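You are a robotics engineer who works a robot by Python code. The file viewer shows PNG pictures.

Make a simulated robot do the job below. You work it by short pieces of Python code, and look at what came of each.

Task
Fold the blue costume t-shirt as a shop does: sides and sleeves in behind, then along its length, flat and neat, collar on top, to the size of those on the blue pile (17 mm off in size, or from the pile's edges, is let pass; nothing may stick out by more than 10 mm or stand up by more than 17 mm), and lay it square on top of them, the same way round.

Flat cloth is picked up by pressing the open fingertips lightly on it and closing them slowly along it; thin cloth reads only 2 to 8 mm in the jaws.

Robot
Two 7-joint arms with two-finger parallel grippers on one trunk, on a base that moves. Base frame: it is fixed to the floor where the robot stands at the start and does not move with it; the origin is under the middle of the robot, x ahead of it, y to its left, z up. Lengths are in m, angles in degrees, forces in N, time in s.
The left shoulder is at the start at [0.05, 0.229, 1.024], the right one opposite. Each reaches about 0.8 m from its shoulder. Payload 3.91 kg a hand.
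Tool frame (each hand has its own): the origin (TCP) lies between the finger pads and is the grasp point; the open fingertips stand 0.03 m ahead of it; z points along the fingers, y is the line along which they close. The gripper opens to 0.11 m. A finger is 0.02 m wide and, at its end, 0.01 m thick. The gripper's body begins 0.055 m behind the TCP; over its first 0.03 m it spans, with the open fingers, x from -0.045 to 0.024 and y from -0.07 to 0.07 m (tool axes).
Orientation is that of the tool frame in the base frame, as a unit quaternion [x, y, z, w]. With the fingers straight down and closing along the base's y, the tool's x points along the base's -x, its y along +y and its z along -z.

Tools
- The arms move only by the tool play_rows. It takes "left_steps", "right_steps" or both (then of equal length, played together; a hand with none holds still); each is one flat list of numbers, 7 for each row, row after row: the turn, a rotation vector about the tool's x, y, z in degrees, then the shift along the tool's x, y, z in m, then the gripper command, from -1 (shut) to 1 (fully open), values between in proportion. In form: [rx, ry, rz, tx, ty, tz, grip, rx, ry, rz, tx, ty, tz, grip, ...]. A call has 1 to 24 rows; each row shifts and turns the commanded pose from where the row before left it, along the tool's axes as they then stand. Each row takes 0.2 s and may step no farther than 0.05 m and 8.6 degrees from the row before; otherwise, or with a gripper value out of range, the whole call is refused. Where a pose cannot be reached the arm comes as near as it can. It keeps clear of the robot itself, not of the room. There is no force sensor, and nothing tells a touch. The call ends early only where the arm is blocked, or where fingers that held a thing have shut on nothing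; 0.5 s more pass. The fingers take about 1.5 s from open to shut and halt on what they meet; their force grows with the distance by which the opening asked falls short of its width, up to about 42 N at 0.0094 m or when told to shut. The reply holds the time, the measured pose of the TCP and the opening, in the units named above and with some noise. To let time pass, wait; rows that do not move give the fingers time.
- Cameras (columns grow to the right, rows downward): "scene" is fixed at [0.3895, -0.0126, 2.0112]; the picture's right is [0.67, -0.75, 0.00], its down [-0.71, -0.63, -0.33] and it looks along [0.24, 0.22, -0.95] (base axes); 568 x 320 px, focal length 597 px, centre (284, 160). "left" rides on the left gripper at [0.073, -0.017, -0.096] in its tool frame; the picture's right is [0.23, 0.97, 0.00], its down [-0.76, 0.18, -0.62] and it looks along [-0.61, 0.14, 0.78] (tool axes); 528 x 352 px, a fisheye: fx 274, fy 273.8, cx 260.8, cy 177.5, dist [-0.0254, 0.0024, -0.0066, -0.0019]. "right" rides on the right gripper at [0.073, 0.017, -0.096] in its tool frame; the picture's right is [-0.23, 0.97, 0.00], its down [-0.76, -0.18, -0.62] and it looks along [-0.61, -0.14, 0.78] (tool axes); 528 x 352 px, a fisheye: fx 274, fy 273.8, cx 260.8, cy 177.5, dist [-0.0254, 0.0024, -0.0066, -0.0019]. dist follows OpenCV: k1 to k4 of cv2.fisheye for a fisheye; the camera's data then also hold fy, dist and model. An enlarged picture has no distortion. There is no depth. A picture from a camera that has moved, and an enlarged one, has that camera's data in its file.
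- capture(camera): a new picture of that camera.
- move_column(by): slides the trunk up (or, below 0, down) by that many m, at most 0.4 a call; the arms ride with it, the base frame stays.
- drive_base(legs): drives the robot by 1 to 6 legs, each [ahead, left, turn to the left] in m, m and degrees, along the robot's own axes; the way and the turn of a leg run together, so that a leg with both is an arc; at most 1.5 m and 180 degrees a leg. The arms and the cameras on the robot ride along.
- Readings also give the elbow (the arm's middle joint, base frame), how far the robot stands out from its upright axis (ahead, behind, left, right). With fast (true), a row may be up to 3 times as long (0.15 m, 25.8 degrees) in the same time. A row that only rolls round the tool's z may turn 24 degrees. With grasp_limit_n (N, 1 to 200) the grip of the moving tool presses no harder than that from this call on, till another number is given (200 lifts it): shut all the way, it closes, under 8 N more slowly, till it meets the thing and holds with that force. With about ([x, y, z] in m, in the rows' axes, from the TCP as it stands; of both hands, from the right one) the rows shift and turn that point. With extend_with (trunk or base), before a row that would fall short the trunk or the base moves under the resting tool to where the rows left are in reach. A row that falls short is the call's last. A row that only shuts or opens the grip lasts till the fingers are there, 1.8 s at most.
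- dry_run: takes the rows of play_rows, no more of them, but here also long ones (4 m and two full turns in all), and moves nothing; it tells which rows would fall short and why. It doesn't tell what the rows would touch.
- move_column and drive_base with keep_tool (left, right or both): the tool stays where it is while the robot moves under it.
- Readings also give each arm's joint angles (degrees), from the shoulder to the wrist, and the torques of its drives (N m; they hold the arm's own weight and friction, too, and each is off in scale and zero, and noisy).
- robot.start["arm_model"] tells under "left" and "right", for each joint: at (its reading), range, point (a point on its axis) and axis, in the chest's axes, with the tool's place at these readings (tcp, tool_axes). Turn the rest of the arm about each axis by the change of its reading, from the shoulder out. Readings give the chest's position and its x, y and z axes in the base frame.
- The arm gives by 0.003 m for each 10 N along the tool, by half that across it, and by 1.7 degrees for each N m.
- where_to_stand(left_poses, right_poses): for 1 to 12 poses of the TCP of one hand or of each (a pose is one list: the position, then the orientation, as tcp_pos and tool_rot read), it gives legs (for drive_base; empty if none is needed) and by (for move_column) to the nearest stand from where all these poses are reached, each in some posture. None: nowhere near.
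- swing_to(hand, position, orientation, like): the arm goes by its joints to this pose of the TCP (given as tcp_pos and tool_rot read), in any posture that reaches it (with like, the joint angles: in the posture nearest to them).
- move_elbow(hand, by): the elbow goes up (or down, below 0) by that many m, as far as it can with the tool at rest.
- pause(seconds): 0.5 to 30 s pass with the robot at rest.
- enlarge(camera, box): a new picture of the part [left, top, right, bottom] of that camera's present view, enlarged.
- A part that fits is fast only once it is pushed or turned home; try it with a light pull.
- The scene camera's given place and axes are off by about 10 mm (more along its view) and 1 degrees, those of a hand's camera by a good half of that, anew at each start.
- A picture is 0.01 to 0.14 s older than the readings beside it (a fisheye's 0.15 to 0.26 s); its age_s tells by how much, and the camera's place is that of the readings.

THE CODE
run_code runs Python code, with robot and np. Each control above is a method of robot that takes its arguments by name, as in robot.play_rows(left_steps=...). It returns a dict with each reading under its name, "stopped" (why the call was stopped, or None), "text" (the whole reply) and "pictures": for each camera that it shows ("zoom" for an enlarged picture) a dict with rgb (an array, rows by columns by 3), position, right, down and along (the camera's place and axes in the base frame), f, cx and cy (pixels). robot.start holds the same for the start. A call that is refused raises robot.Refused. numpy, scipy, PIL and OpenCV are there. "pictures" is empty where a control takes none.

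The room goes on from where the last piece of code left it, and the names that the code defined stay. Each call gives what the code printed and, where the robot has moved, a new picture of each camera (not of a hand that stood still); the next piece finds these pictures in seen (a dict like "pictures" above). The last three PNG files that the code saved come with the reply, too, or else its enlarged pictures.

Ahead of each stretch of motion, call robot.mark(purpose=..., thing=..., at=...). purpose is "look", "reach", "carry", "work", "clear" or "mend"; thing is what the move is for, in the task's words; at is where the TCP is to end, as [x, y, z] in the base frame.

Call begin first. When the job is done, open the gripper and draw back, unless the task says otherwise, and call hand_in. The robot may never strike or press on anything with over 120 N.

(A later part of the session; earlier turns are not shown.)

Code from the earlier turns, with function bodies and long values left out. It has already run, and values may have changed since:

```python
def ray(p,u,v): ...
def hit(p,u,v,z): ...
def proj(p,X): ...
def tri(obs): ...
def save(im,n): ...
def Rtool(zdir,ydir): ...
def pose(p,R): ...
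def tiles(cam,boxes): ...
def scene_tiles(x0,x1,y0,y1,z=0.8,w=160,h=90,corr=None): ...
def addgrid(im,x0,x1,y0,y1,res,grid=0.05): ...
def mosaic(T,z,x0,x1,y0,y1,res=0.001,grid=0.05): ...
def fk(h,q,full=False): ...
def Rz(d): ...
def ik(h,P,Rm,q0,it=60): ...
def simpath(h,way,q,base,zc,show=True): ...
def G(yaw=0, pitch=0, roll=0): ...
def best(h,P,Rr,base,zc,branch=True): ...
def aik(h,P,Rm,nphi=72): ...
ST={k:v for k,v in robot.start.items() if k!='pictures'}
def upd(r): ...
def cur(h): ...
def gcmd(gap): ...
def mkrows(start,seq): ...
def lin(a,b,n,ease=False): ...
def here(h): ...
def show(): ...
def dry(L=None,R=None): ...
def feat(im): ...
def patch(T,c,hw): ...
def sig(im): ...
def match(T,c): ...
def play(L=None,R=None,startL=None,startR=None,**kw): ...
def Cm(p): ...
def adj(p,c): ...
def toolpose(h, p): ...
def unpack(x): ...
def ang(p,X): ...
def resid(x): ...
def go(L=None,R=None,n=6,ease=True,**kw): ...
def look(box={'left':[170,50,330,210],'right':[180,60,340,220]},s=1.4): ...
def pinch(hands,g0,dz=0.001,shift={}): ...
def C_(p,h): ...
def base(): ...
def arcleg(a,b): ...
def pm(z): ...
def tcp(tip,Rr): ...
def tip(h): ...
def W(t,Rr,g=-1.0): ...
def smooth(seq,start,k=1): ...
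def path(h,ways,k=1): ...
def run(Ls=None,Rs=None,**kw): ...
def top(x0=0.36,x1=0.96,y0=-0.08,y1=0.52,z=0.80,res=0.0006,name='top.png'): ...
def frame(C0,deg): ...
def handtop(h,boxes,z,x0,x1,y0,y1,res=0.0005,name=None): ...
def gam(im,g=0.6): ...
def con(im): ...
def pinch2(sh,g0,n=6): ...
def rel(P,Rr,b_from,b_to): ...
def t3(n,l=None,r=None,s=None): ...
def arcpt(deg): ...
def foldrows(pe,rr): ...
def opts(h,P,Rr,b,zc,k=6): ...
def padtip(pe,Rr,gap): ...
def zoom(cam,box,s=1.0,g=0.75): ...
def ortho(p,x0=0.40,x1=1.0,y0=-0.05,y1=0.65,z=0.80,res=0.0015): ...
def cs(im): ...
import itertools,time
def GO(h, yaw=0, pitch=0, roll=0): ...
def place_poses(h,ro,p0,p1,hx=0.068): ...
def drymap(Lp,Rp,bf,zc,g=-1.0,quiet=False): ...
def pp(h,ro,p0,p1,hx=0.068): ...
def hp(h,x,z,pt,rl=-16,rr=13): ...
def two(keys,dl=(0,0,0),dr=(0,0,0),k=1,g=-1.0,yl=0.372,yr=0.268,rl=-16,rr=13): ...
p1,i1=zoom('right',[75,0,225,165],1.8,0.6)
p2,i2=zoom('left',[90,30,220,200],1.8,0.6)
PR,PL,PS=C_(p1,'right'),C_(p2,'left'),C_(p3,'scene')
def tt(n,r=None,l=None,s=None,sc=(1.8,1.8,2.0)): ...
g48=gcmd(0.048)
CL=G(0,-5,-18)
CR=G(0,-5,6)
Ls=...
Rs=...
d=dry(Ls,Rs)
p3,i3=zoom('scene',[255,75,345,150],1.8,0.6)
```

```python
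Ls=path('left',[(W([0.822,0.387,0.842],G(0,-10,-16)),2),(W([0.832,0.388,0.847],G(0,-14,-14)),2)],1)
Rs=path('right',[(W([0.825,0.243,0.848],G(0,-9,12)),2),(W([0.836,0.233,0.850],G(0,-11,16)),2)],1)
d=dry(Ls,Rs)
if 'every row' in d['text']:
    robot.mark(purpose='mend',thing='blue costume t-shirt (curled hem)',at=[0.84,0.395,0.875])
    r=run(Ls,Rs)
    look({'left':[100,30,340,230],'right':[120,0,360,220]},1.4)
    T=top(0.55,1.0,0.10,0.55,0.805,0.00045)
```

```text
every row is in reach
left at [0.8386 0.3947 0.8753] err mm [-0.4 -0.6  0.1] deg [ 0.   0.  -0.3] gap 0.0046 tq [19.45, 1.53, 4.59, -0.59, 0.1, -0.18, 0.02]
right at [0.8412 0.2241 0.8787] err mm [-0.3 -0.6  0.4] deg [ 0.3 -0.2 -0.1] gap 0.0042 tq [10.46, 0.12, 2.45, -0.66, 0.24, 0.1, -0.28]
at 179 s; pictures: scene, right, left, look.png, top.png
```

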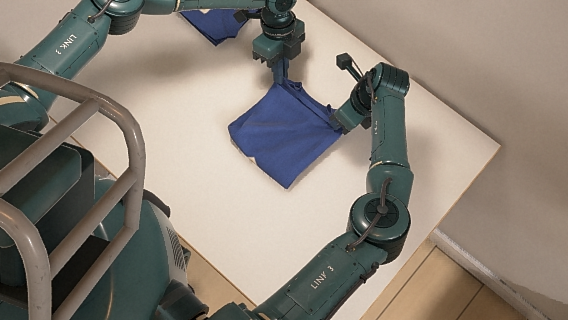

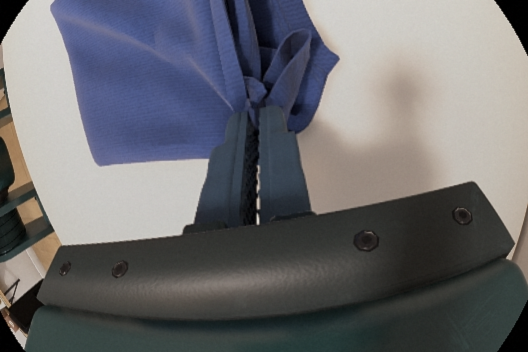

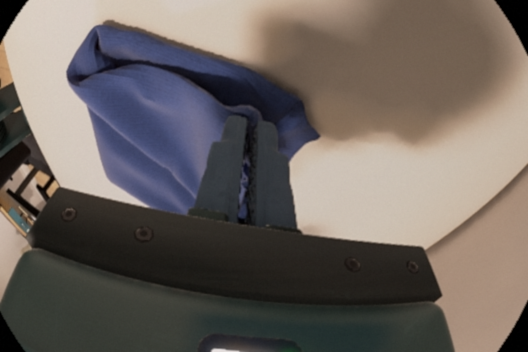

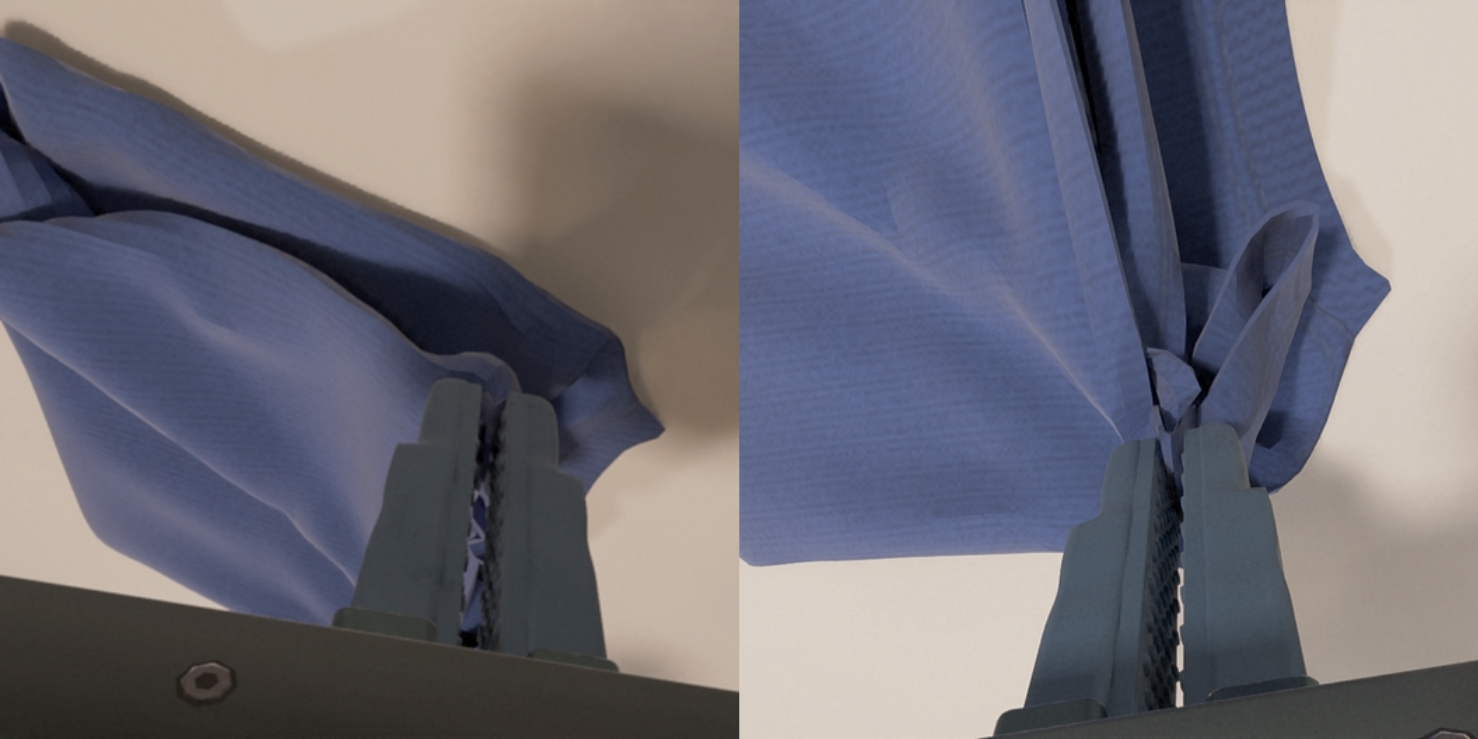

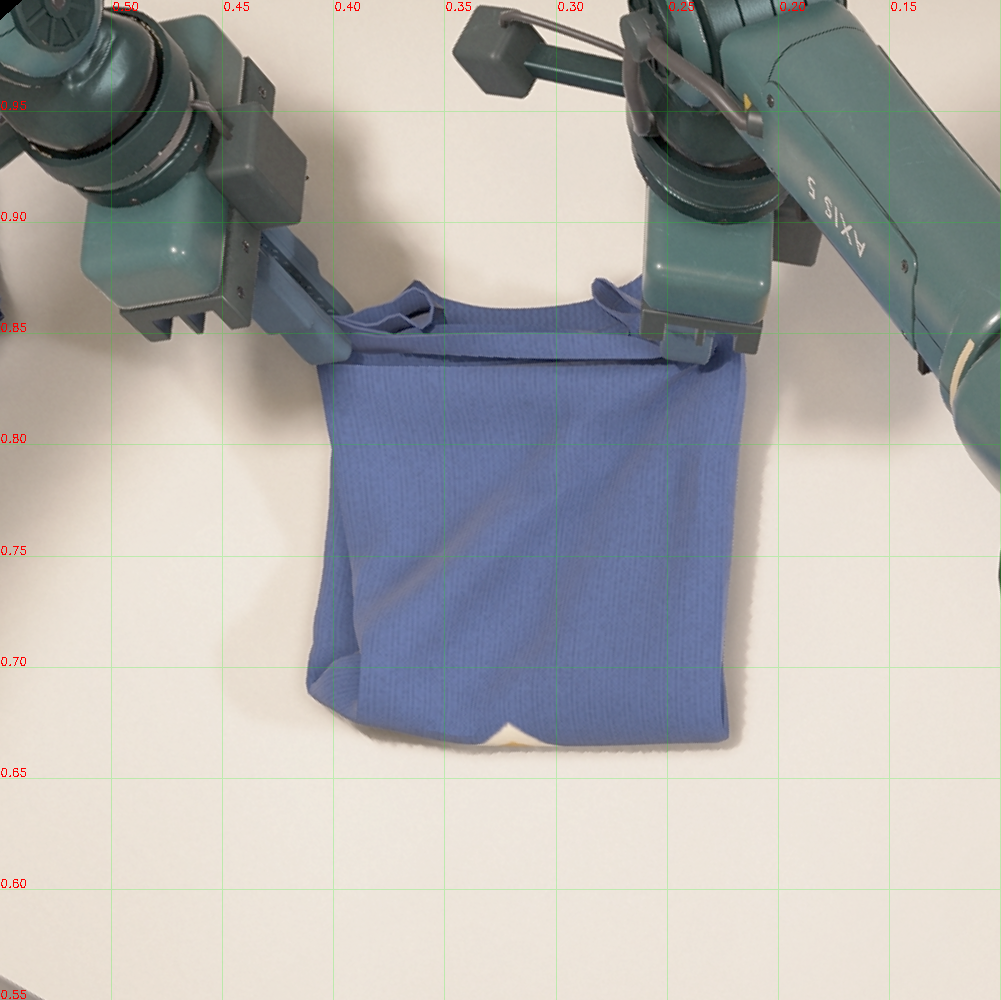

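```python
p1,i1=zoom('right',[190,0,330,130],1.8,0.6);p3,i3=zoom('scene',[265,72,345,140],2.0,0.6)
save(i1,'z1.png');save(i3,'z3.png')
```

```text
at 179 s; pictures: z1.png, z3.png
```

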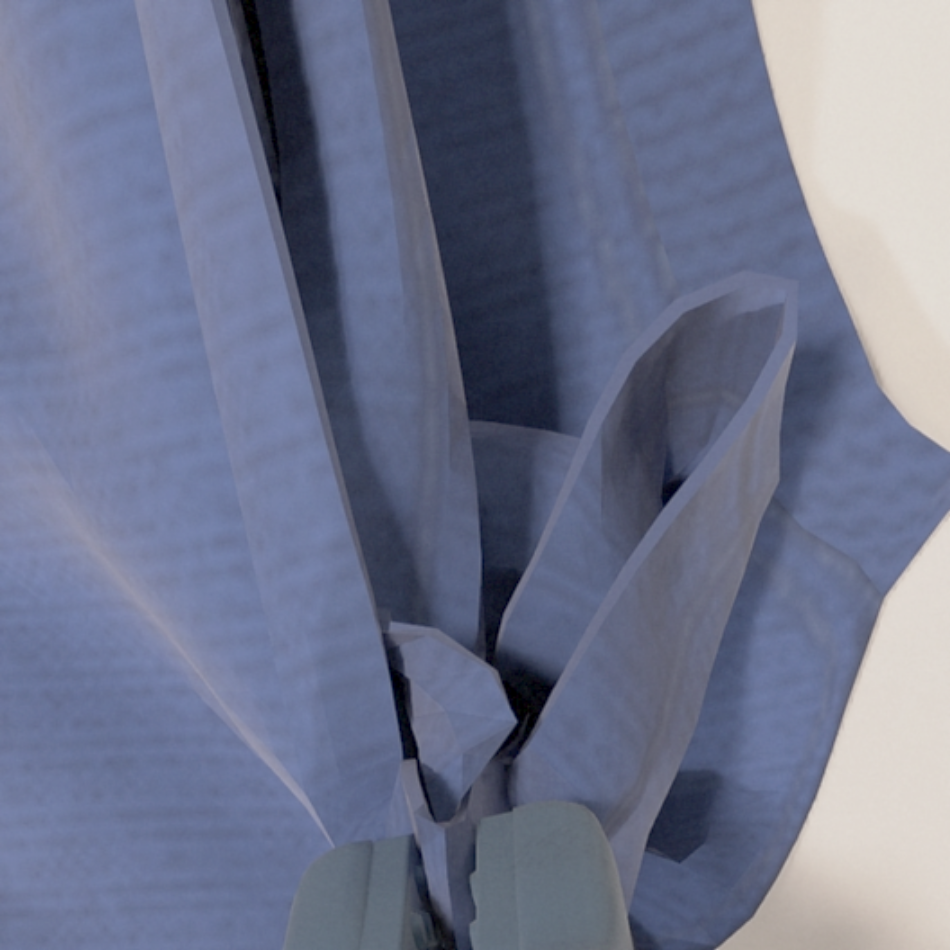

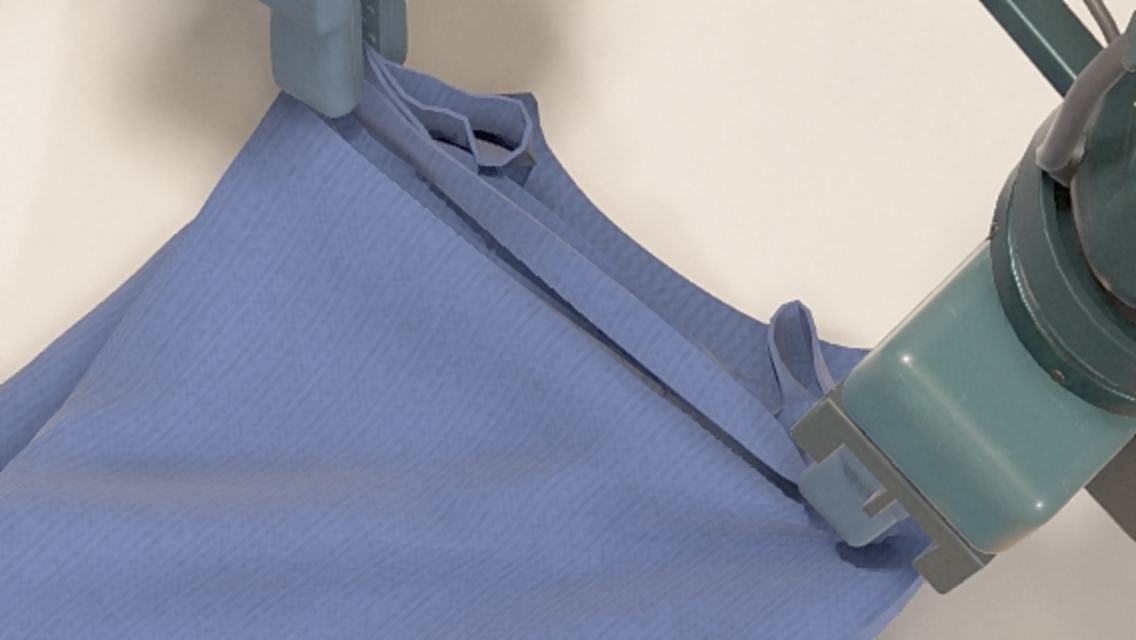

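```python
def best2(h,P,Rr,b,zc,ymax=0.755):
    B=Rz(b[2]);o=np.array([b[0],b[1],zc]);r=aik(h,B.inv().apply(np.array(P)-o),(B.inv()*Rr).as_matrix())
    if r is None: return -99,None,None
    q,el,mg,Wr=r;el=B.apply(el)+o
    sc=np.minimum(mg,np.minimum(np.minimum(ymax-el[:,1],0.96-el[:,0]),el[:,2]-0.9)*500+5)
    sc=np.where((q[:,5]<0) if h=='left' else (q[:,5]>0),sc,-50)
    i=np.argmax(sc);return sc[i],q[i].round(),el[i].round(2)
print('right-edge clamp, hand frame yaw -90')
out=[]
for bx,by,bh,zc,pt,xc in itertools.product((0.15,0.22),(-0.2,-0.1,0.0,0.1),(0,-20,-40),(1.1,1.22),(-50,-65),(0.58,)):
    s=[]
    for h,dx,ro in (('left',0.068,-8),('right',-0.068,25)):
        Rr=G(-90,pt,ro);s.append(best2(h,tcp([xc+dx,-0.068,0.802],Rr),Rr,(bx,by,bh),zc))
    out.append((min(s[0][0],s[1][0]),bx,by,bh,zc,pt,s))
out.sort(key=lambda a:-a[0])
for pt in (-50,-65):
    for o in [o for o in out if o[5]==pt][:5]: print(round(o[0]),o[1:6],o[6][0][1],o[6][0][2],o[6][1][1],o[6][1][2])
print('front-edge clamp')
for bx,zc,pt in itertools.product((0.0,0.07,0.14),(1.1,1.22),(45,60,70)):
    s=[]
    for h,y,ro in (('left',0.378,-20),('right',0.255,15)):
        Rr=G(0,pt,ro);s.append(best2(h,tcp([0.442,y,0.802],Rr),Rr,(bx,0.30,0),zc))
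    print(bx,zc,pt,round(s[0][0]),round(s[1][0]),s[0][1],s[0][2],s[1][1],s[1][2])
```

```text
right-edge clamp, hand frame yaw -90
19 (0.22, -0.1, -40, 1.22, -50) [  77.   31. -125.   84.   96.  -96.  -81.] [ 0.7  -0.01  1.15] [  32.   10.  -90.   98. -134.   35.   53.] [ 0.21 -0.44  0.96]
18 (0.15, -0.1, -40, 1.22, -50) [  77.   30. -126.   70.   95.  -97.  -94.] [ 0.63 -0.02  1.15] [  39.    1.  -90.   83. -119.   32.   44.] [ 0.2  -0.42  0.98]
16 (0.22, 0.0, -40, 1.22, -50) [  77.   12. -127.   62.  106.  -99.  -88.] [ 0.66 -0.01  1.14] [  50.   22. -102.  100. -110.   21.   43.] [ 0.22 -0.42  1.03]
16 (0.22, -0.1, -20, 1.22, -50) [  77.    1. -131.   61.  101.  -99.  -96.] [ 0.62 -0.02  1.14] [   7.   19.  -63.  109. -148.   42.   50.] [ 0.2  -0.43  0.92]
16 (0.22, -0.2, -40, 1.22, -50) [  77.   47. -128.   99.   87.  -93.  -80.] [ 0.71 -0.03  1.16] [  18.   -4.  -86.   89. -148.   41.   54.] [ 0.21 -0.44  0.93]
12 (0.22, -0.2, -40, 1.22, -65) [  75.   35. -135.   86.   95. -100.  -80.] [ 0.7  -0.09  1.14] [  23.   -1.  -92.   84. -120.   21.   39.] [ 0.22 -0.47  0.94]
12 (0.15, -0.2, -40, 1.22, -65) [  75.   34. -135.   72.   94. -101.  -94.] [ 0.63 -0.09  1.14] [ 30. -10. -91.  68. -96.  21.  20.] [ 0.21 -0.45  0.96]
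11 (0.22, -0.1, -40, 1.22, -65) [  75.   18. -136.   69.  107. -102.  -85.] [ 0.68 -0.08  1.13] [ 34.  12. -93.  91. -93.  19.  21.] [ 0.21 -0.45  0.96]
10 (0.15, -0.1, -40, 1.22, -65) [  73.   16. -137.   52.  104. -105.  -99.] [ 0.6  -0.08  1.12] [ 37.   2. -90.  75. -77.  24.   7.] [ 0.19 -0.42  0.97]
10 (0.22, -0.2, -20, 1.22, -65) [  74.    8. -136.   65.   96. -105.  -93.] [ 0.63 -0.08  1.12] [ -16.   -7.  -42.   94. -135.   45.    8.] [ 0.14 -0.36  0.92]
front-edge clamp
0.0 1.1 45 15 1 [  84.   44. -118.  129.   12.  -57.   19.] [0.28 0.73 1.07] [  98.   24. -131.  126. -163.   64.   38.] [ 0.34 -0.04  1.13]
0.0 1.1 60 15 -2 [  69.   45. -114.  129.  -14.  -65.   19.] [0.26 0.74 1.01] [ 34.  36. -76. 127. 165.  72. -11.] [ 0.2  -0.1   0.89]
0.0 1.1 70 18 13 [  68.   42. -120.  126.  -30.  -71.   25.] [0.27 0.72 1.  ] [ 45.  37. -95. 124. 151.  74.   5.] [ 0.23 -0.1   0.92]
0.0 1.22 45 32 -10 [  9.  33. -49. 112.   3. -49. -36.] [0.11 0.69 0.96] [ -5.   9. -32. 110. 174.  56. -60.] [0.04 0.04 0.91]
0.0 1.22 60 35 16 [  7.  35. -56. 109. -27. -38. -16.] [0.09 0.69 0.96] [ 14.  30. -66. 107. 148.  51. -10.] [ 0.12 -0.07  0.95]
0.0 1.22 70 34 34 [  8.  36. -62. 104. -53. -37.   5.] [0.09 0.7  0.96] [ 19.  31. -77. 102. 130.  53.   8.] [ 0.14 -0.07  0.96]
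0.07 1.1 45 4 0 [ 26.  47. -66. 140.   5. -72. -17.] [0.23 0.74 0.9 ] [ 111.    1. -147.  137. -164.   71.   71.] [0.41 0.08 1.2 ]
0.07 1.1 60 5 6 [ 29.  49. -82. 139. -24. -67.  -4.] [0.23 0.75 0.91] [ 45.  37. -99. 135. 158.  85.   3.] [ 0.3  -0.1   0.91]
0.07 1.1 70 9 12 [  43.   48. -105.  135.  -41.  -73.   11.] [0.27 0.75 0.94] [  63.   28. -124.  132.  151.   96.   23.] [ 0.36 -0.06  0.96]
0.07 1.22 45 22 -1 [-15.  24. -33. 122.  -2. -49. -54.] [0.06 0.64 0.94] [ -0.  27. -53. 119. 165.  60. -31.] [ 0.13 -0.05  0.94]
0.07 1.22 60 27 26 [-18.  27. -38. 117. -29. -31. -35.] [0.05 0.66 0.95] [  1.  31. -64. 114. 138.  53. -11.] [ 0.13 -0.07  0.94]
0.07 1.22 70 33 35 [-11.  34. -52. 111. -63. -34.   2.] [0.08 0.69 0.96] [ 25.  34. -97. 109. 127.  70.  16.] [ 0.23 -0.08  0.98]
0.14 1.1 45 -99 -99 None None None None
0.14 1.1 60 -99 3 None None [  64.   21. -130.  141.  160.  108.   28.] [ 0.45 -0.03  0.96]
0.14 1.1 70 4 8 [  27.   49. -103.  140.  -54.  -77.    5.] [0.29 0.75 0.9 ] [  49.   28. -124.  136.  138.  105.   14.] [ 0.4  -0.06  0.91]
0.14 1.22 45 16 11 [-41.  -2. -15. 128.   7. -43. -96.] [0.   0.51 0.97] [-11.  29. -57. 126. 153.  61. -27.] [ 0.15 -0.07  0.94]
0.14 1.22 60 22 25 [-43.   6. -19. 122.  -1. -17. -88.] [-0.01  0.56  0.98] [  32.   33. -112.  119.  137.   82.   18.] [ 0.33 -0.08  0.99]
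0.14 1.22 70 29 31 [-37.  21. -31. 115. -83. -16.   1.] [0.03 0.63 0.98] [  27.   32. -111.  113.  123.   83.   19.] [ 0.31 -0.08  0.97]
at 179 s; pictures: none, as the robot has not moved
```

```python
g22=gcmd(0.022);CL=G(0,-10,-14);CR=G(0,-10,16)
Ls=path('left',[(W([0.824,0.388,0.834],CL),1),(W([0.820,0.388,0.823],CL),2),(W([0.820,0.388,0.825],CL,g22),2),(W([0.822,0.389,0.830],CL,g22),2)],0)
Rs=path('right',[(W([0.827,0.233,0.836],CR),1),(W([0.822,0.233,0.824],CR),2),(W([0.822,0.233,0.826],CR,g22),2),(W([0.824,0.232,0.831],CR,g22),2)],0)
d=dry(Ls,Rs)
if 'every row' in d['text']:
    robot.mark(purpose='mend',thing='blue costume t-shirt (curled hem)',at=[0.827,0.396,0.859])
    r=run(Ls,Rs)
    look({'left':[170,60,330,220],'right':[180,30,340,190]},1.4)
    p3,i3=zoom('scene',[262,72,348,145],2.0,0.6);save(i3,'z3.png')
```

```text
every row is in reach
left at [0.8272 0.3956 0.8586] err mm [ 0.1 -0.7 -0.1] deg [-0.  -0.1 -0.2] gap 0.0224 tq [18.98, 0.32, 5.81, -0.66, 0.31, -0.11, -0.04]
right at [0.8294 0.2236 0.8599] err mm [ 0.4 -0.1  0.5] deg [-0.  -0.2 -0.1] gap 0.0224 tq [10.84, -0.02, 2.99, 0.2, 0.65, -0.06, -0.23]
at 181 s; pictures: scene, right, left, look.png, z3.png
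```

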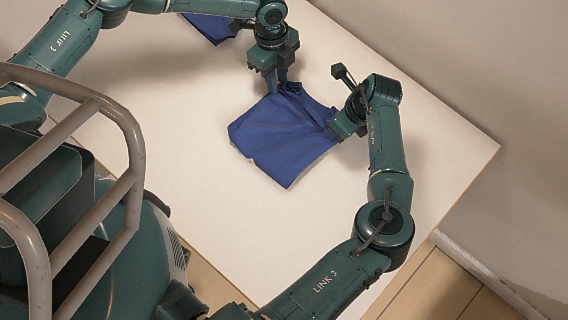

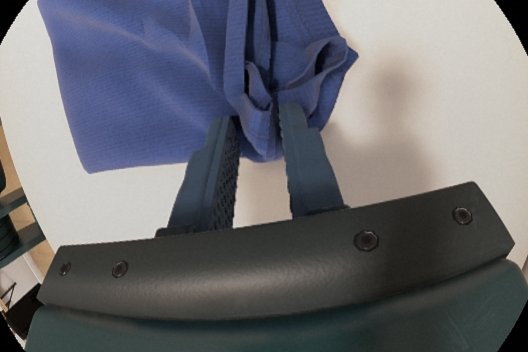

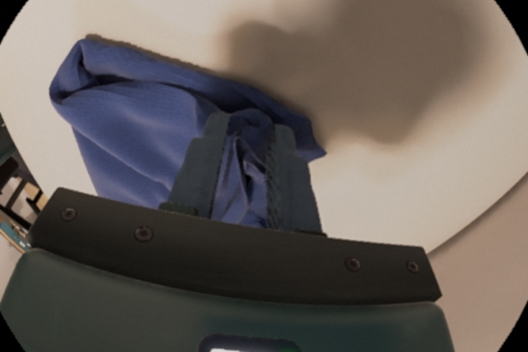

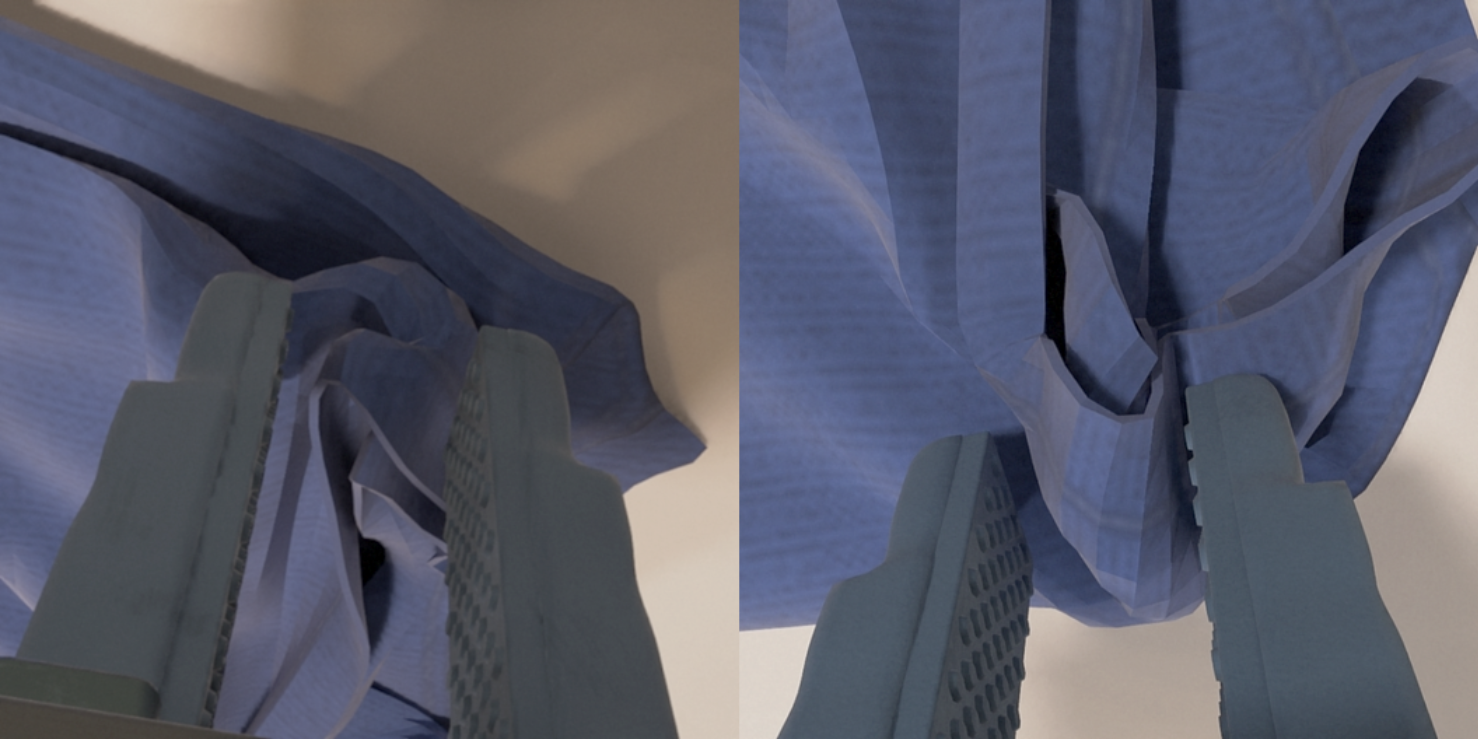

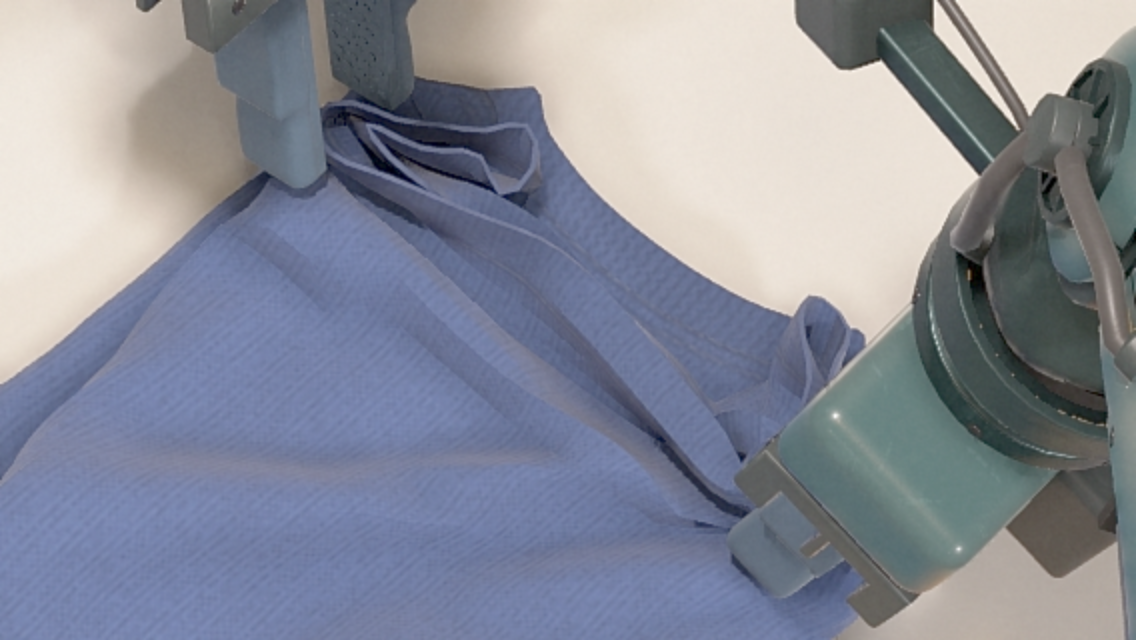

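```python
p1,i1=zoom('right',[200,10,350,170],1.8,0.6);p2,i2=zoom('left',[200,90,300,225],1.8,0.6);p3,i3=zoom('scene',[262,72,348,145],2.0,0.6)
save(i1,'z1.png');save(i2,'z2.png')
PR,PL,PS=C_(p1,'right'),C_(p2,'left'),C_(p3,'scene')
for h,P_,k in (('right',PR,1.8),('left',PL,1.8)):
    p,r_=cur(h);g=ST[h+'_finger_gap']/2
    for sx in(-1,1):
        for sy in (-1,1):
            X=p+r_.apply([0.01*sx,g*sy,0.03]);print(h,X.round(4),(proj(P_,X)*k).round(),(proj(PS,X)*2).round())
```

```text
right [0.813  0.2223 0.8307] [299. 838.] [813. 564.]
right [0.835  0.2222 0.8269] [507. 797.] [871. 506.]
right [0.8139 0.2415 0.8361] [245. 667.] [756. 503.]
right [0.836  0.2415 0.8323] [471. 617.] [814. 446.]
left [0.8115 0.3787 0.8343] [318. 413.] [322. 168.]
left [0.8336 0.3786 0.8304] [582. 465.] [382. 115.]
left [0.8107 0.3981 0.8295] [357. 194.] [262. 132.]
left [0.8328 0.398  0.8256] [643. 255.] [322.  79.]
at 181 s; pictures: z1.png, z2.png
```

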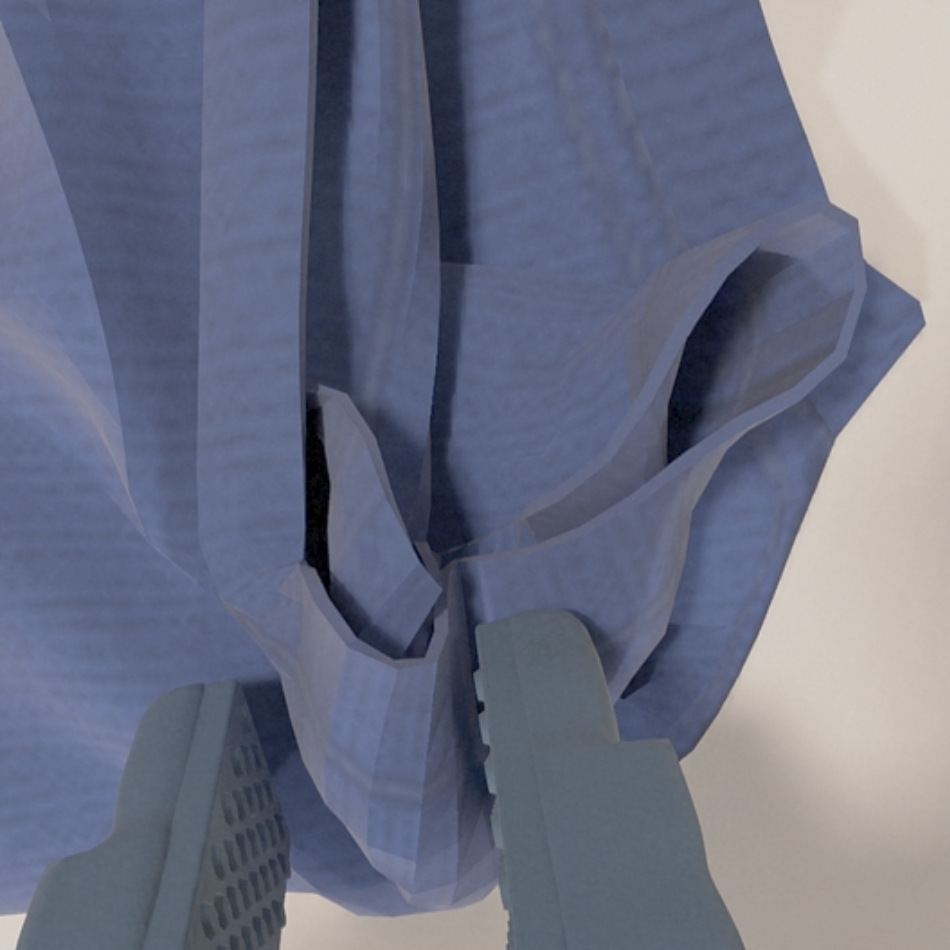

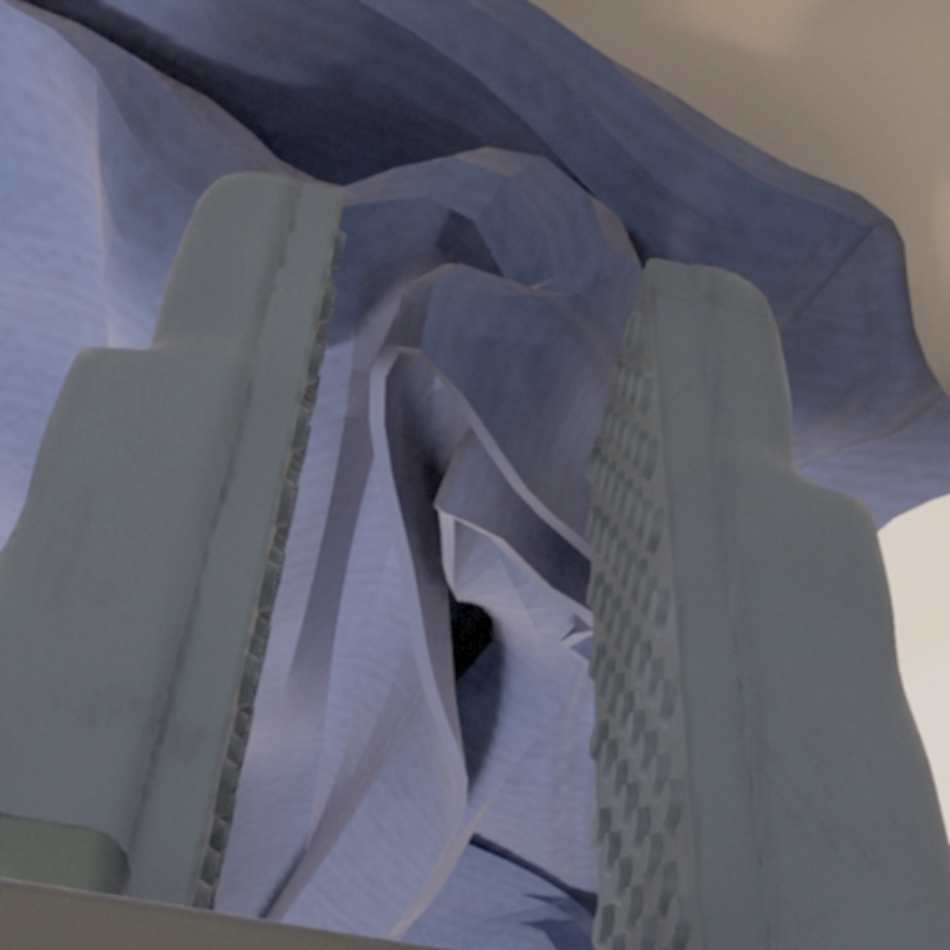

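```python
tt('far outer',None,(390,350),(322,115));tt('far back corner',None,(440,510),(360,122));tt('near flap tip',(840,215),None,(810,298))
tt('near front hem kink',(303,565),None,(745,500))
for n,uv in (('U',(400,660)),('back corner',(440,590)),('back kink',(325,385)),('front kink',(303,565)),('flap kink',(455,565)),('side base',(415,895))):
    print(n,[np.round(hit(PR,uv[0]/1.8,uv[1]/1.8,z),3) for z in (0.83,0.84,0.85)])
```

```text
far outer [0.8189 0.3885 0.8361] [array([14.7, 13. ]), array([-4.8,  2.7])]
far back corner [0.8243 0.3783 0.8401] [array([3.3, 2.8]), array([-1.1,  0.7])]
near flap tip [0.8718 0.2693 0.8173] [array([-5.9, -9.3]), array([3.3, 0.8])]
near front hem kink [0.8177 0.2479 0.8216] [array([2.4, 3.6]), array([-1.6, -0.6])]
U [array([0.828, 0.238, 0.83 ]), array([0.83, 0.24, 0.84]), array([0.833, 0.241, 0.85 ])]
back corner [array([0.833, 0.244, 0.83 ]), array([0.835, 0.245, 0.84 ]), array([0.837, 0.246, 0.85 ])]
back kink [array([0.826, 0.264, 0.83 ]), array([0.829, 0.264, 0.84 ]), array([0.832, 0.263, 0.85 ])]
front kink [array([0.82 , 0.249, 0.83 ]), array([0.823, 0.25 , 0.84 ]), array([0.827, 0.25 , 0.85 ])]
flap kink [array([0.835, 0.246, 0.83 ]), array([0.837, 0.247, 0.84 ]), array([0.839, 0.248, 0.85 ])]
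side base [array([0.824, 0.214, 0.83 ]), array([0.827, 0.217, 0.84 ]), array([0.83 , 0.221, 0.85 ])]
at 181 s; pictures: none, as the robot has not moved
```

```python
CL2=G(0,-6,-14);CR2=G(0,-6,10)
Ls=path('left',[(W([0.822,0.381,0.831],CL2,g22),1),(W([0.822,0.377,0.828],CL2,g22),1),(W([0.823,0.377,0.828],CL2,gcmd(0.013)),2),(W([0.823,0.377,0.828],CL2),2)],0)
Rs=path('right',[(W([0.825,0.239,0.829],CR2,g22),1),(W([0.826,0.242,0.824],CR2,g22),1),(W([0.829,0.242,0.824],CR2,gcmd(0.013)),2),(W([0.829,0.242,0.824],CR2),2)],0)
robot.mark(purpose='mend',thing='blue costume t-shirt (curled hem)',at=[0.82,0.385,0.92])
r=run(Ls,Rs)
Ls=path('left',[(W([0.825,0.379,0.85],G(0,-8,-14)),2),(W([0.815,0.382,0.895],G(0,-10,-14)),3)],1)
Rs=path('right',[(W([0.829,0.240,0.848],G(0,-8,11)),2),(W([0.816,0.236,0.893],G(0,-10,12)),3)],1)
r=run(Ls,Rs)
look({'left':[100,30,340,230],'right':[120,0,360,220]},1.4)
p3,i3=zoom('scene',[220,60,350,195],2.4,0.6);save(i3,'z3.png')
```

```text
left at [0.8257 0.3843 0.8573] err mm [-0.3  0.   0.4] deg [-0.  -0.1 -0.2] gap 0.0034 tq [18.35, 0.27, 6.1, -0.59, 0.25, -0.01, -0.06]
right at [0.832  0.2365 0.8541] err mm [-0.1 -0.3  0.7] deg [ 0.1 -0.1  0. ] gap 0.0038 tq [10.28, -1.01, 2.52, -0.49, 0.38, -0.05, -0.12]
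left at [0.8199 0.3894 0.9243] err mm [-0.2  0.1  0.6] deg [-0.  -0.1 -0.2] gap 0.0034 tq [18.92, 0.35, 6.66, -0.66, 0.28, -0.19, -0.06]
right at [0.8206 0.2294 0.9227] err mm [-0.5 -0.4  0.8] deg [ 0.2 -0.  -0.1] gap 0.0038 tq [10.26, 0.42, 3.43, -1.0, 0.44, -0.01, -0.23]
at 185 s; pictures: scene, right, left, look.png, z3.png
```

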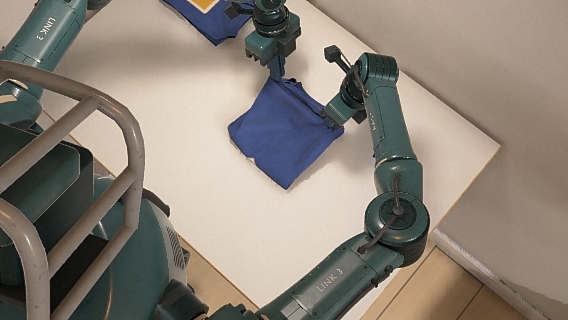

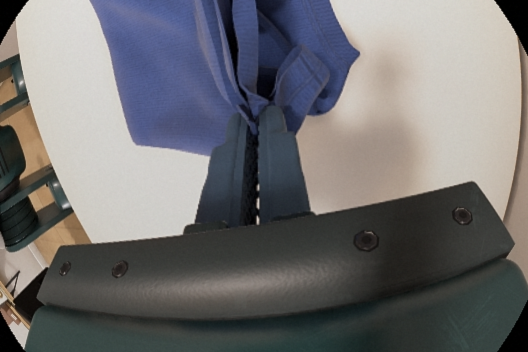

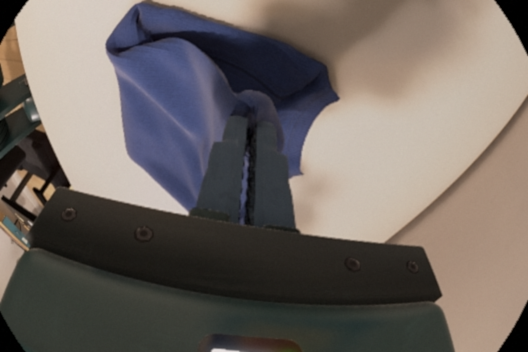

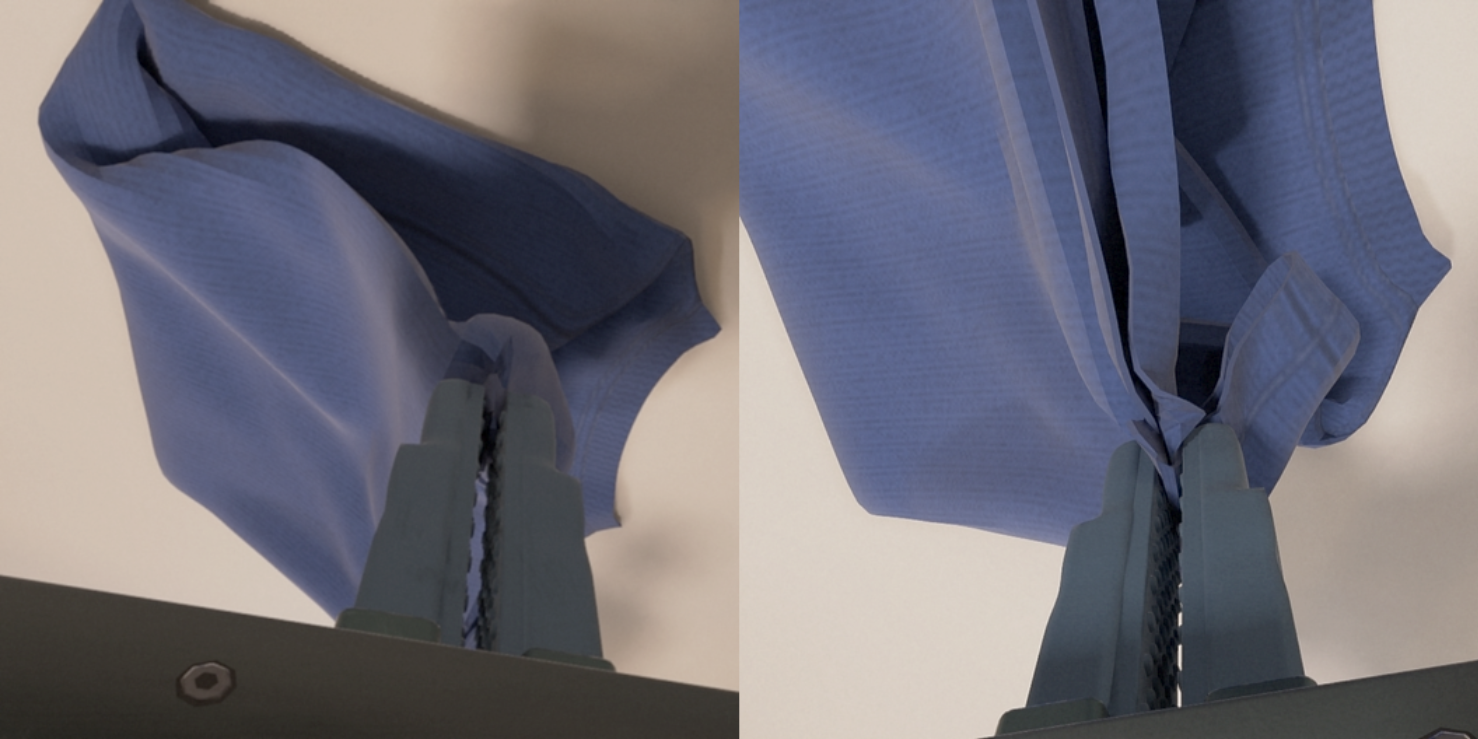

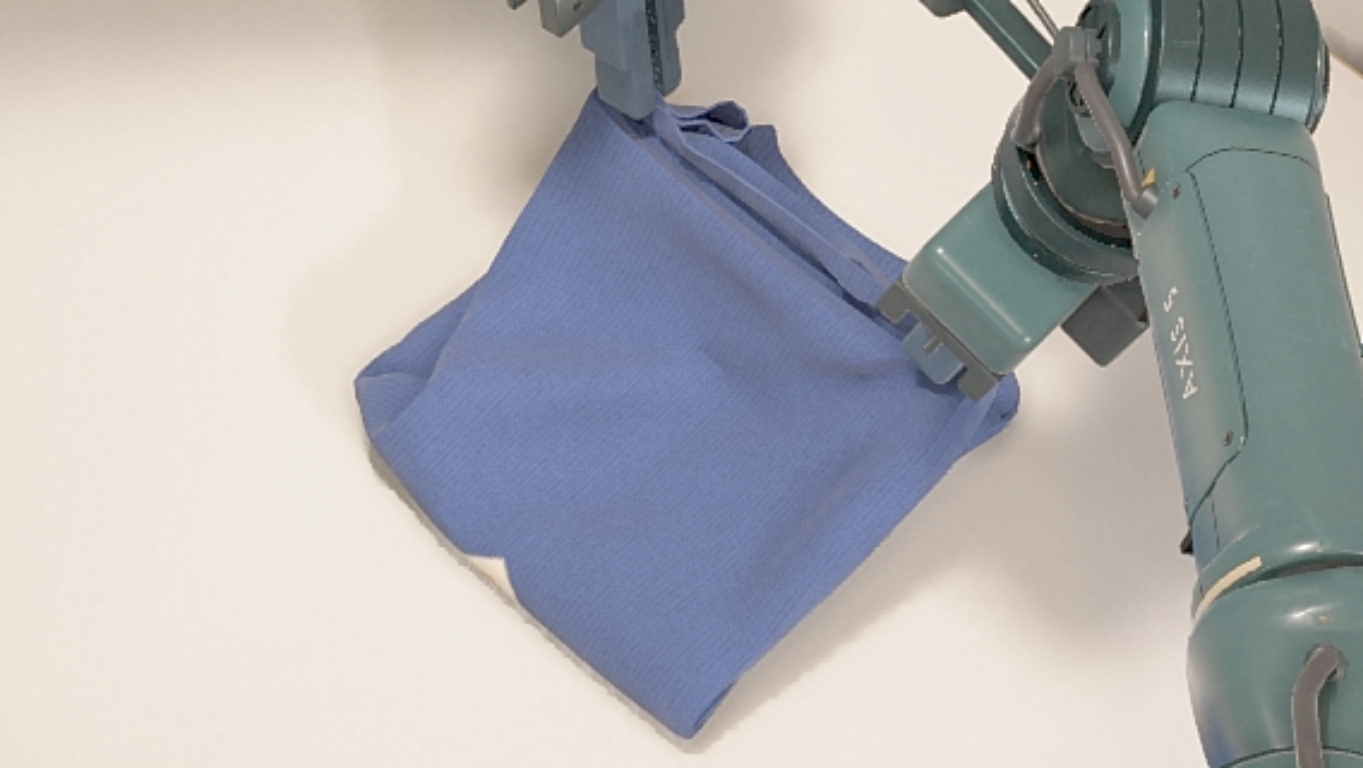

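```python
Ls,Rs=two([(0.78,0.95,-10,3),(0.72,0.984,-9,3),(0.655,0.99,-7,3),(0.595,0.962,-6,3),(0.553,0.915,-6,3)],dr=(0.002,0,-0.002),yl=0.385,yr=0.238,rl=-14,rr=12)
d=dry(Ls,Rs)
if 'every row' in d['text']:
    robot.mark(purpose='mend',thing='blue costume t-shirt (remake the length fold)',at=[0.556,0.392,0.944])
    r=run(Ls,Rs);show()
    T=top(0.48,0.98,0.08,0.58,0.805,0.0005)
    look({'left':[170,0,450,230],'right':[180,0,460,220]},1.4)
```

```text
every row is in reach
left at [0.5557 0.3927 0.9449] err mm [-0.3  0.4  1. ] deg [ 0.1 -0.   0.1] gap 0.0034 tq [10.16, -0.21, 4.91, 0.76, 0.06, 0.19, -0.02]
right at [0.5576 0.2312 0.9419] err mm [-0.5 -0.6 -0.3] deg [ 0.2 -0.1 -0.1] gap 0.0038 tq [6.65, 0.27, 2.58, 0.74, 0.14, -0.16, -0.18]
left [0.5557, 0.3927, 0.9449] [0.696, 0.706, -0.122, 0.049] gap 0.0034 q [97.0, 47.6, -122.8, 136.8, 78.8, -53.9, 0.4] tq [10.16, -0.21, 4.91, 0.76, 0.06, 0.19, -0.02] elb [0.5688, 0.715, 1.247]
right [0.5576, 0.2312, 0.9419] [0.707, 0.698, 0.039, -0.111] gap 0.0038 q [94.0, 26.5, -116.6, 128.0, -99.1, 55.4, 10.8] tq [6.65, 0.27, 2.58, 0.74, 0.14, -0.16, -0.18] elb [0.6139, -0.0841, 1.241]
base [0.288, 0.2741, -1.3] chest [0.2871, 0.2747, 1.2299] out [0.39, 0.3, 0.52, 0.42] t 188.6
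at 189 s; pictures: scene, right, left, top.png, look.png
```

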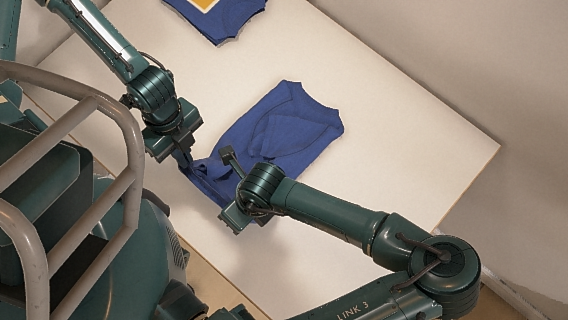

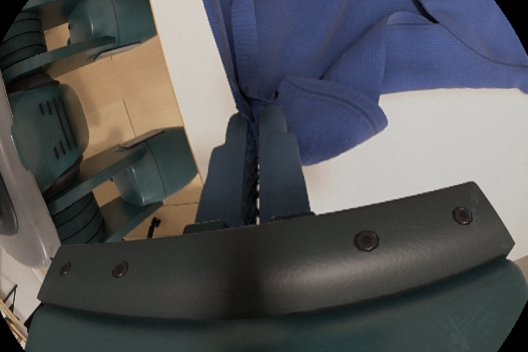

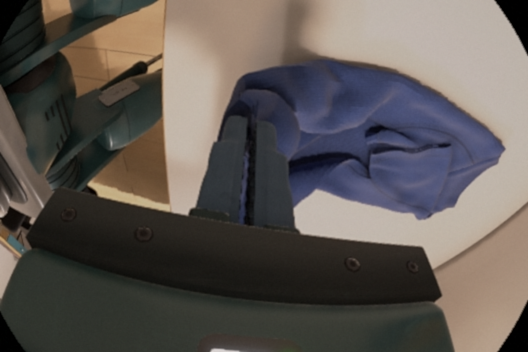

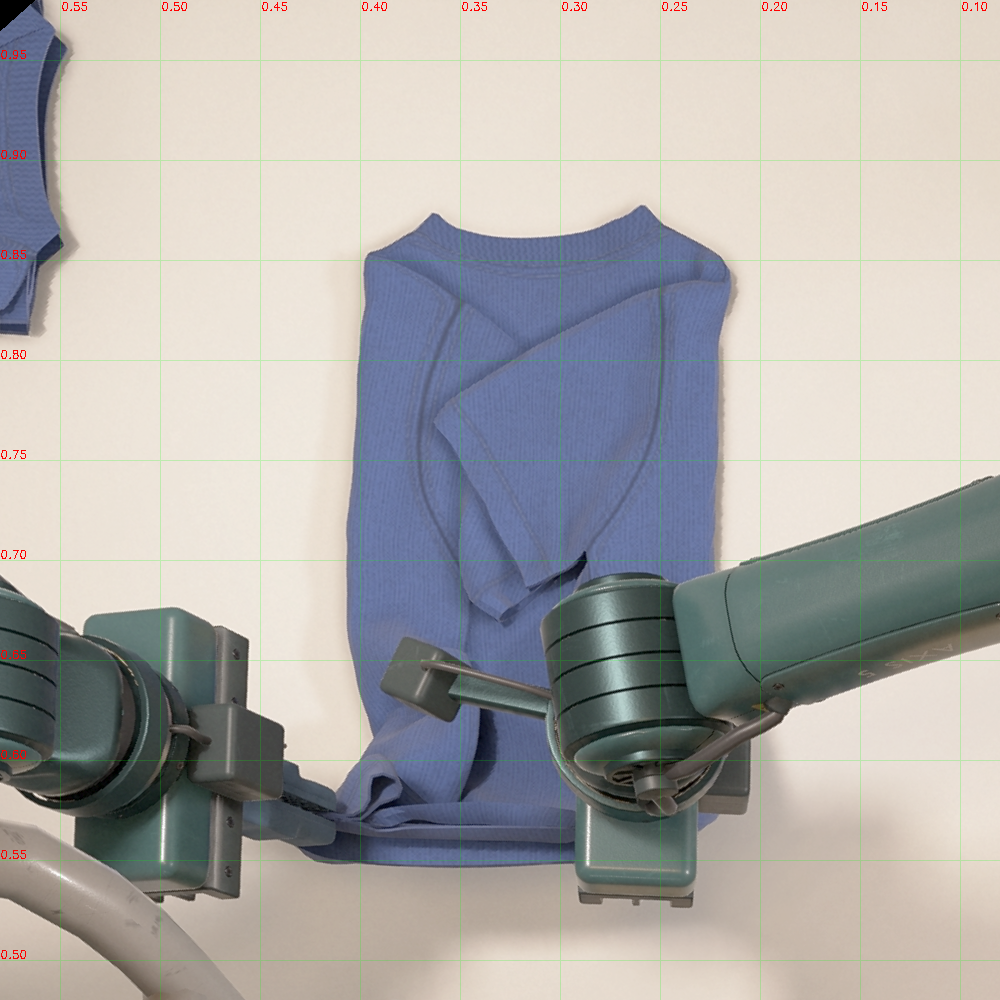

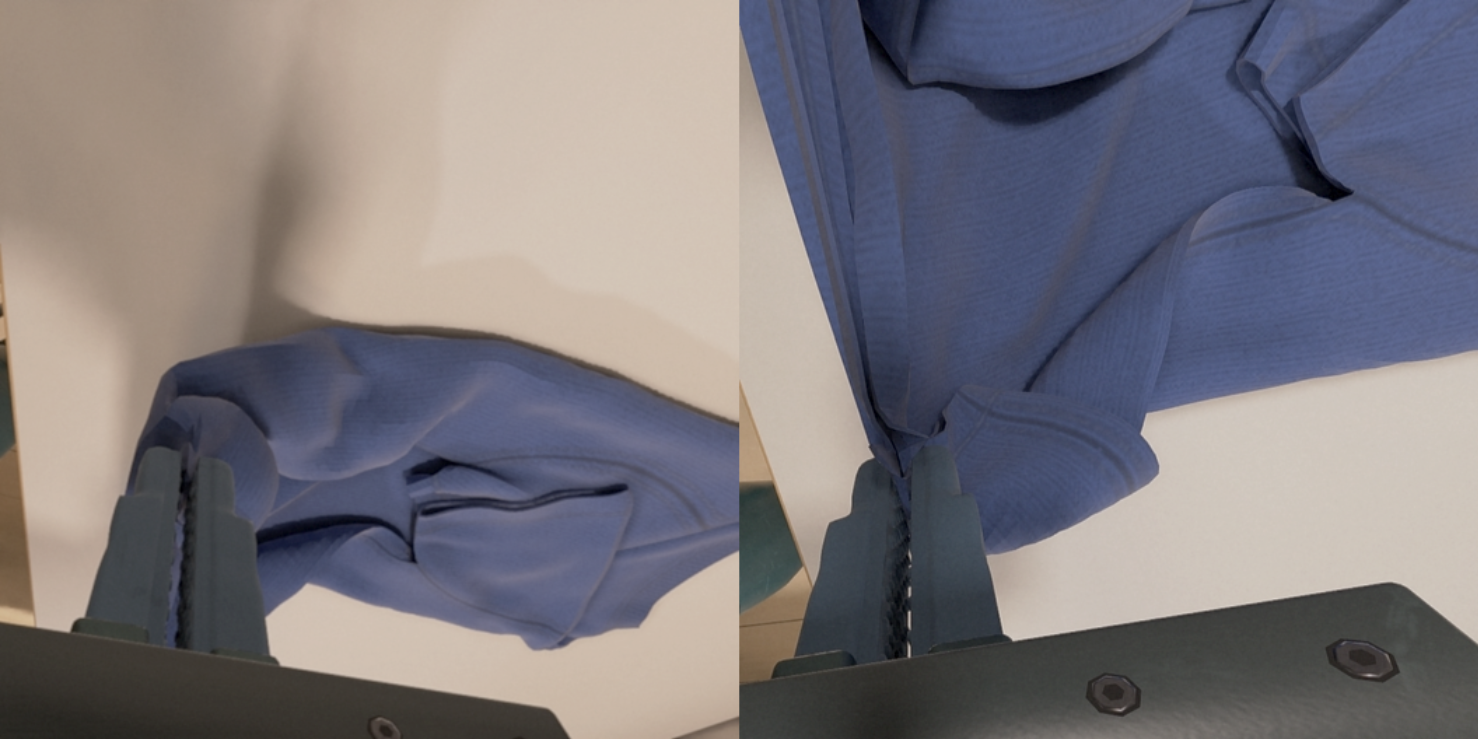

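```python
import io,contextlib
def qdry(Lp,Rp,bf,zc,g=-1.0):
    with contextlib.redirect_stdout(io.StringIO()): d=drymap(Lp,Rp,bf,zc,g)
    return d['text']
def inbranch(h,P,Rr,b,zc):
    B=Rz(b[2]);o=np.array([b[0],b[1],zc]);r=aik(h,B.inv().apply(np.array(P)-o),(B.inv()*Rr).as_matrix())
    if r is None: return -99,None,None
    q,el,mg,Wr=r;el=B.apply(el)+o
    ok=((q[:,5]<0) if h=='left' else (q[:,5]>0)&(q[:,4]<0))&(q[:,0]>30)&(q[:,2]<-60)
    sc=np.where(ok,mg,-50);i=np.argmax(sc);return round(sc[i]),q[i].round().astype(int),el[i].round(2)
for bx,zc in itertools.product((-0.15,-0.08,0.0,0.08),(1.0,1.1,1.22)):
    row=[]
    for pt in (40,50,60,70):
        for ro in (15,30):
            Rr=G(0,pt,ro);row.append(inbranch('right',tcp([0.442,0.275,0.802],Rr),Rr,(bx,0.274,-1.3),zc)[0])
    print(bx,zc,row)
```

```text
-0.15 1.0 [41, 46, 25, 24, 7, 8, -4, -8]
-0.15 1.1 [29, 32, 9, 13, -5, -2, -11, -50]
-0.15 1.22 [15, 25, -6, 8, -13, -50, -20, -50]
-0.08 1.0 [34, 33, 20, 16, 6, 1, -2, -14]
-0.08 1.1 [20, 19, 4, 4, -5, -12, -9, -50]
-0.08 1.22 [4, 11, -7, -8, -12, -50, -15, -50]
0.0 1.0 [19, 16, 15, 7, 8, -9, 3, -18]
0.0 1.1 [14, 8, 3, -7, -2, -50, -6, -27]
0.0 1.22 [-1, -5, -8, -50, -12, -50, -14, -50]
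0.08 1.0 [5, 2, 3, -99, 2, -99, 4, -99]
0.08 1.1 [11, -4, 5, -22, 1, -16, -3, -19]
0.08 1.22 [-3, -50, -7, -50, -11, -50, -14, -50]
at 189 s; pictures: none, as the robot has not moved
```

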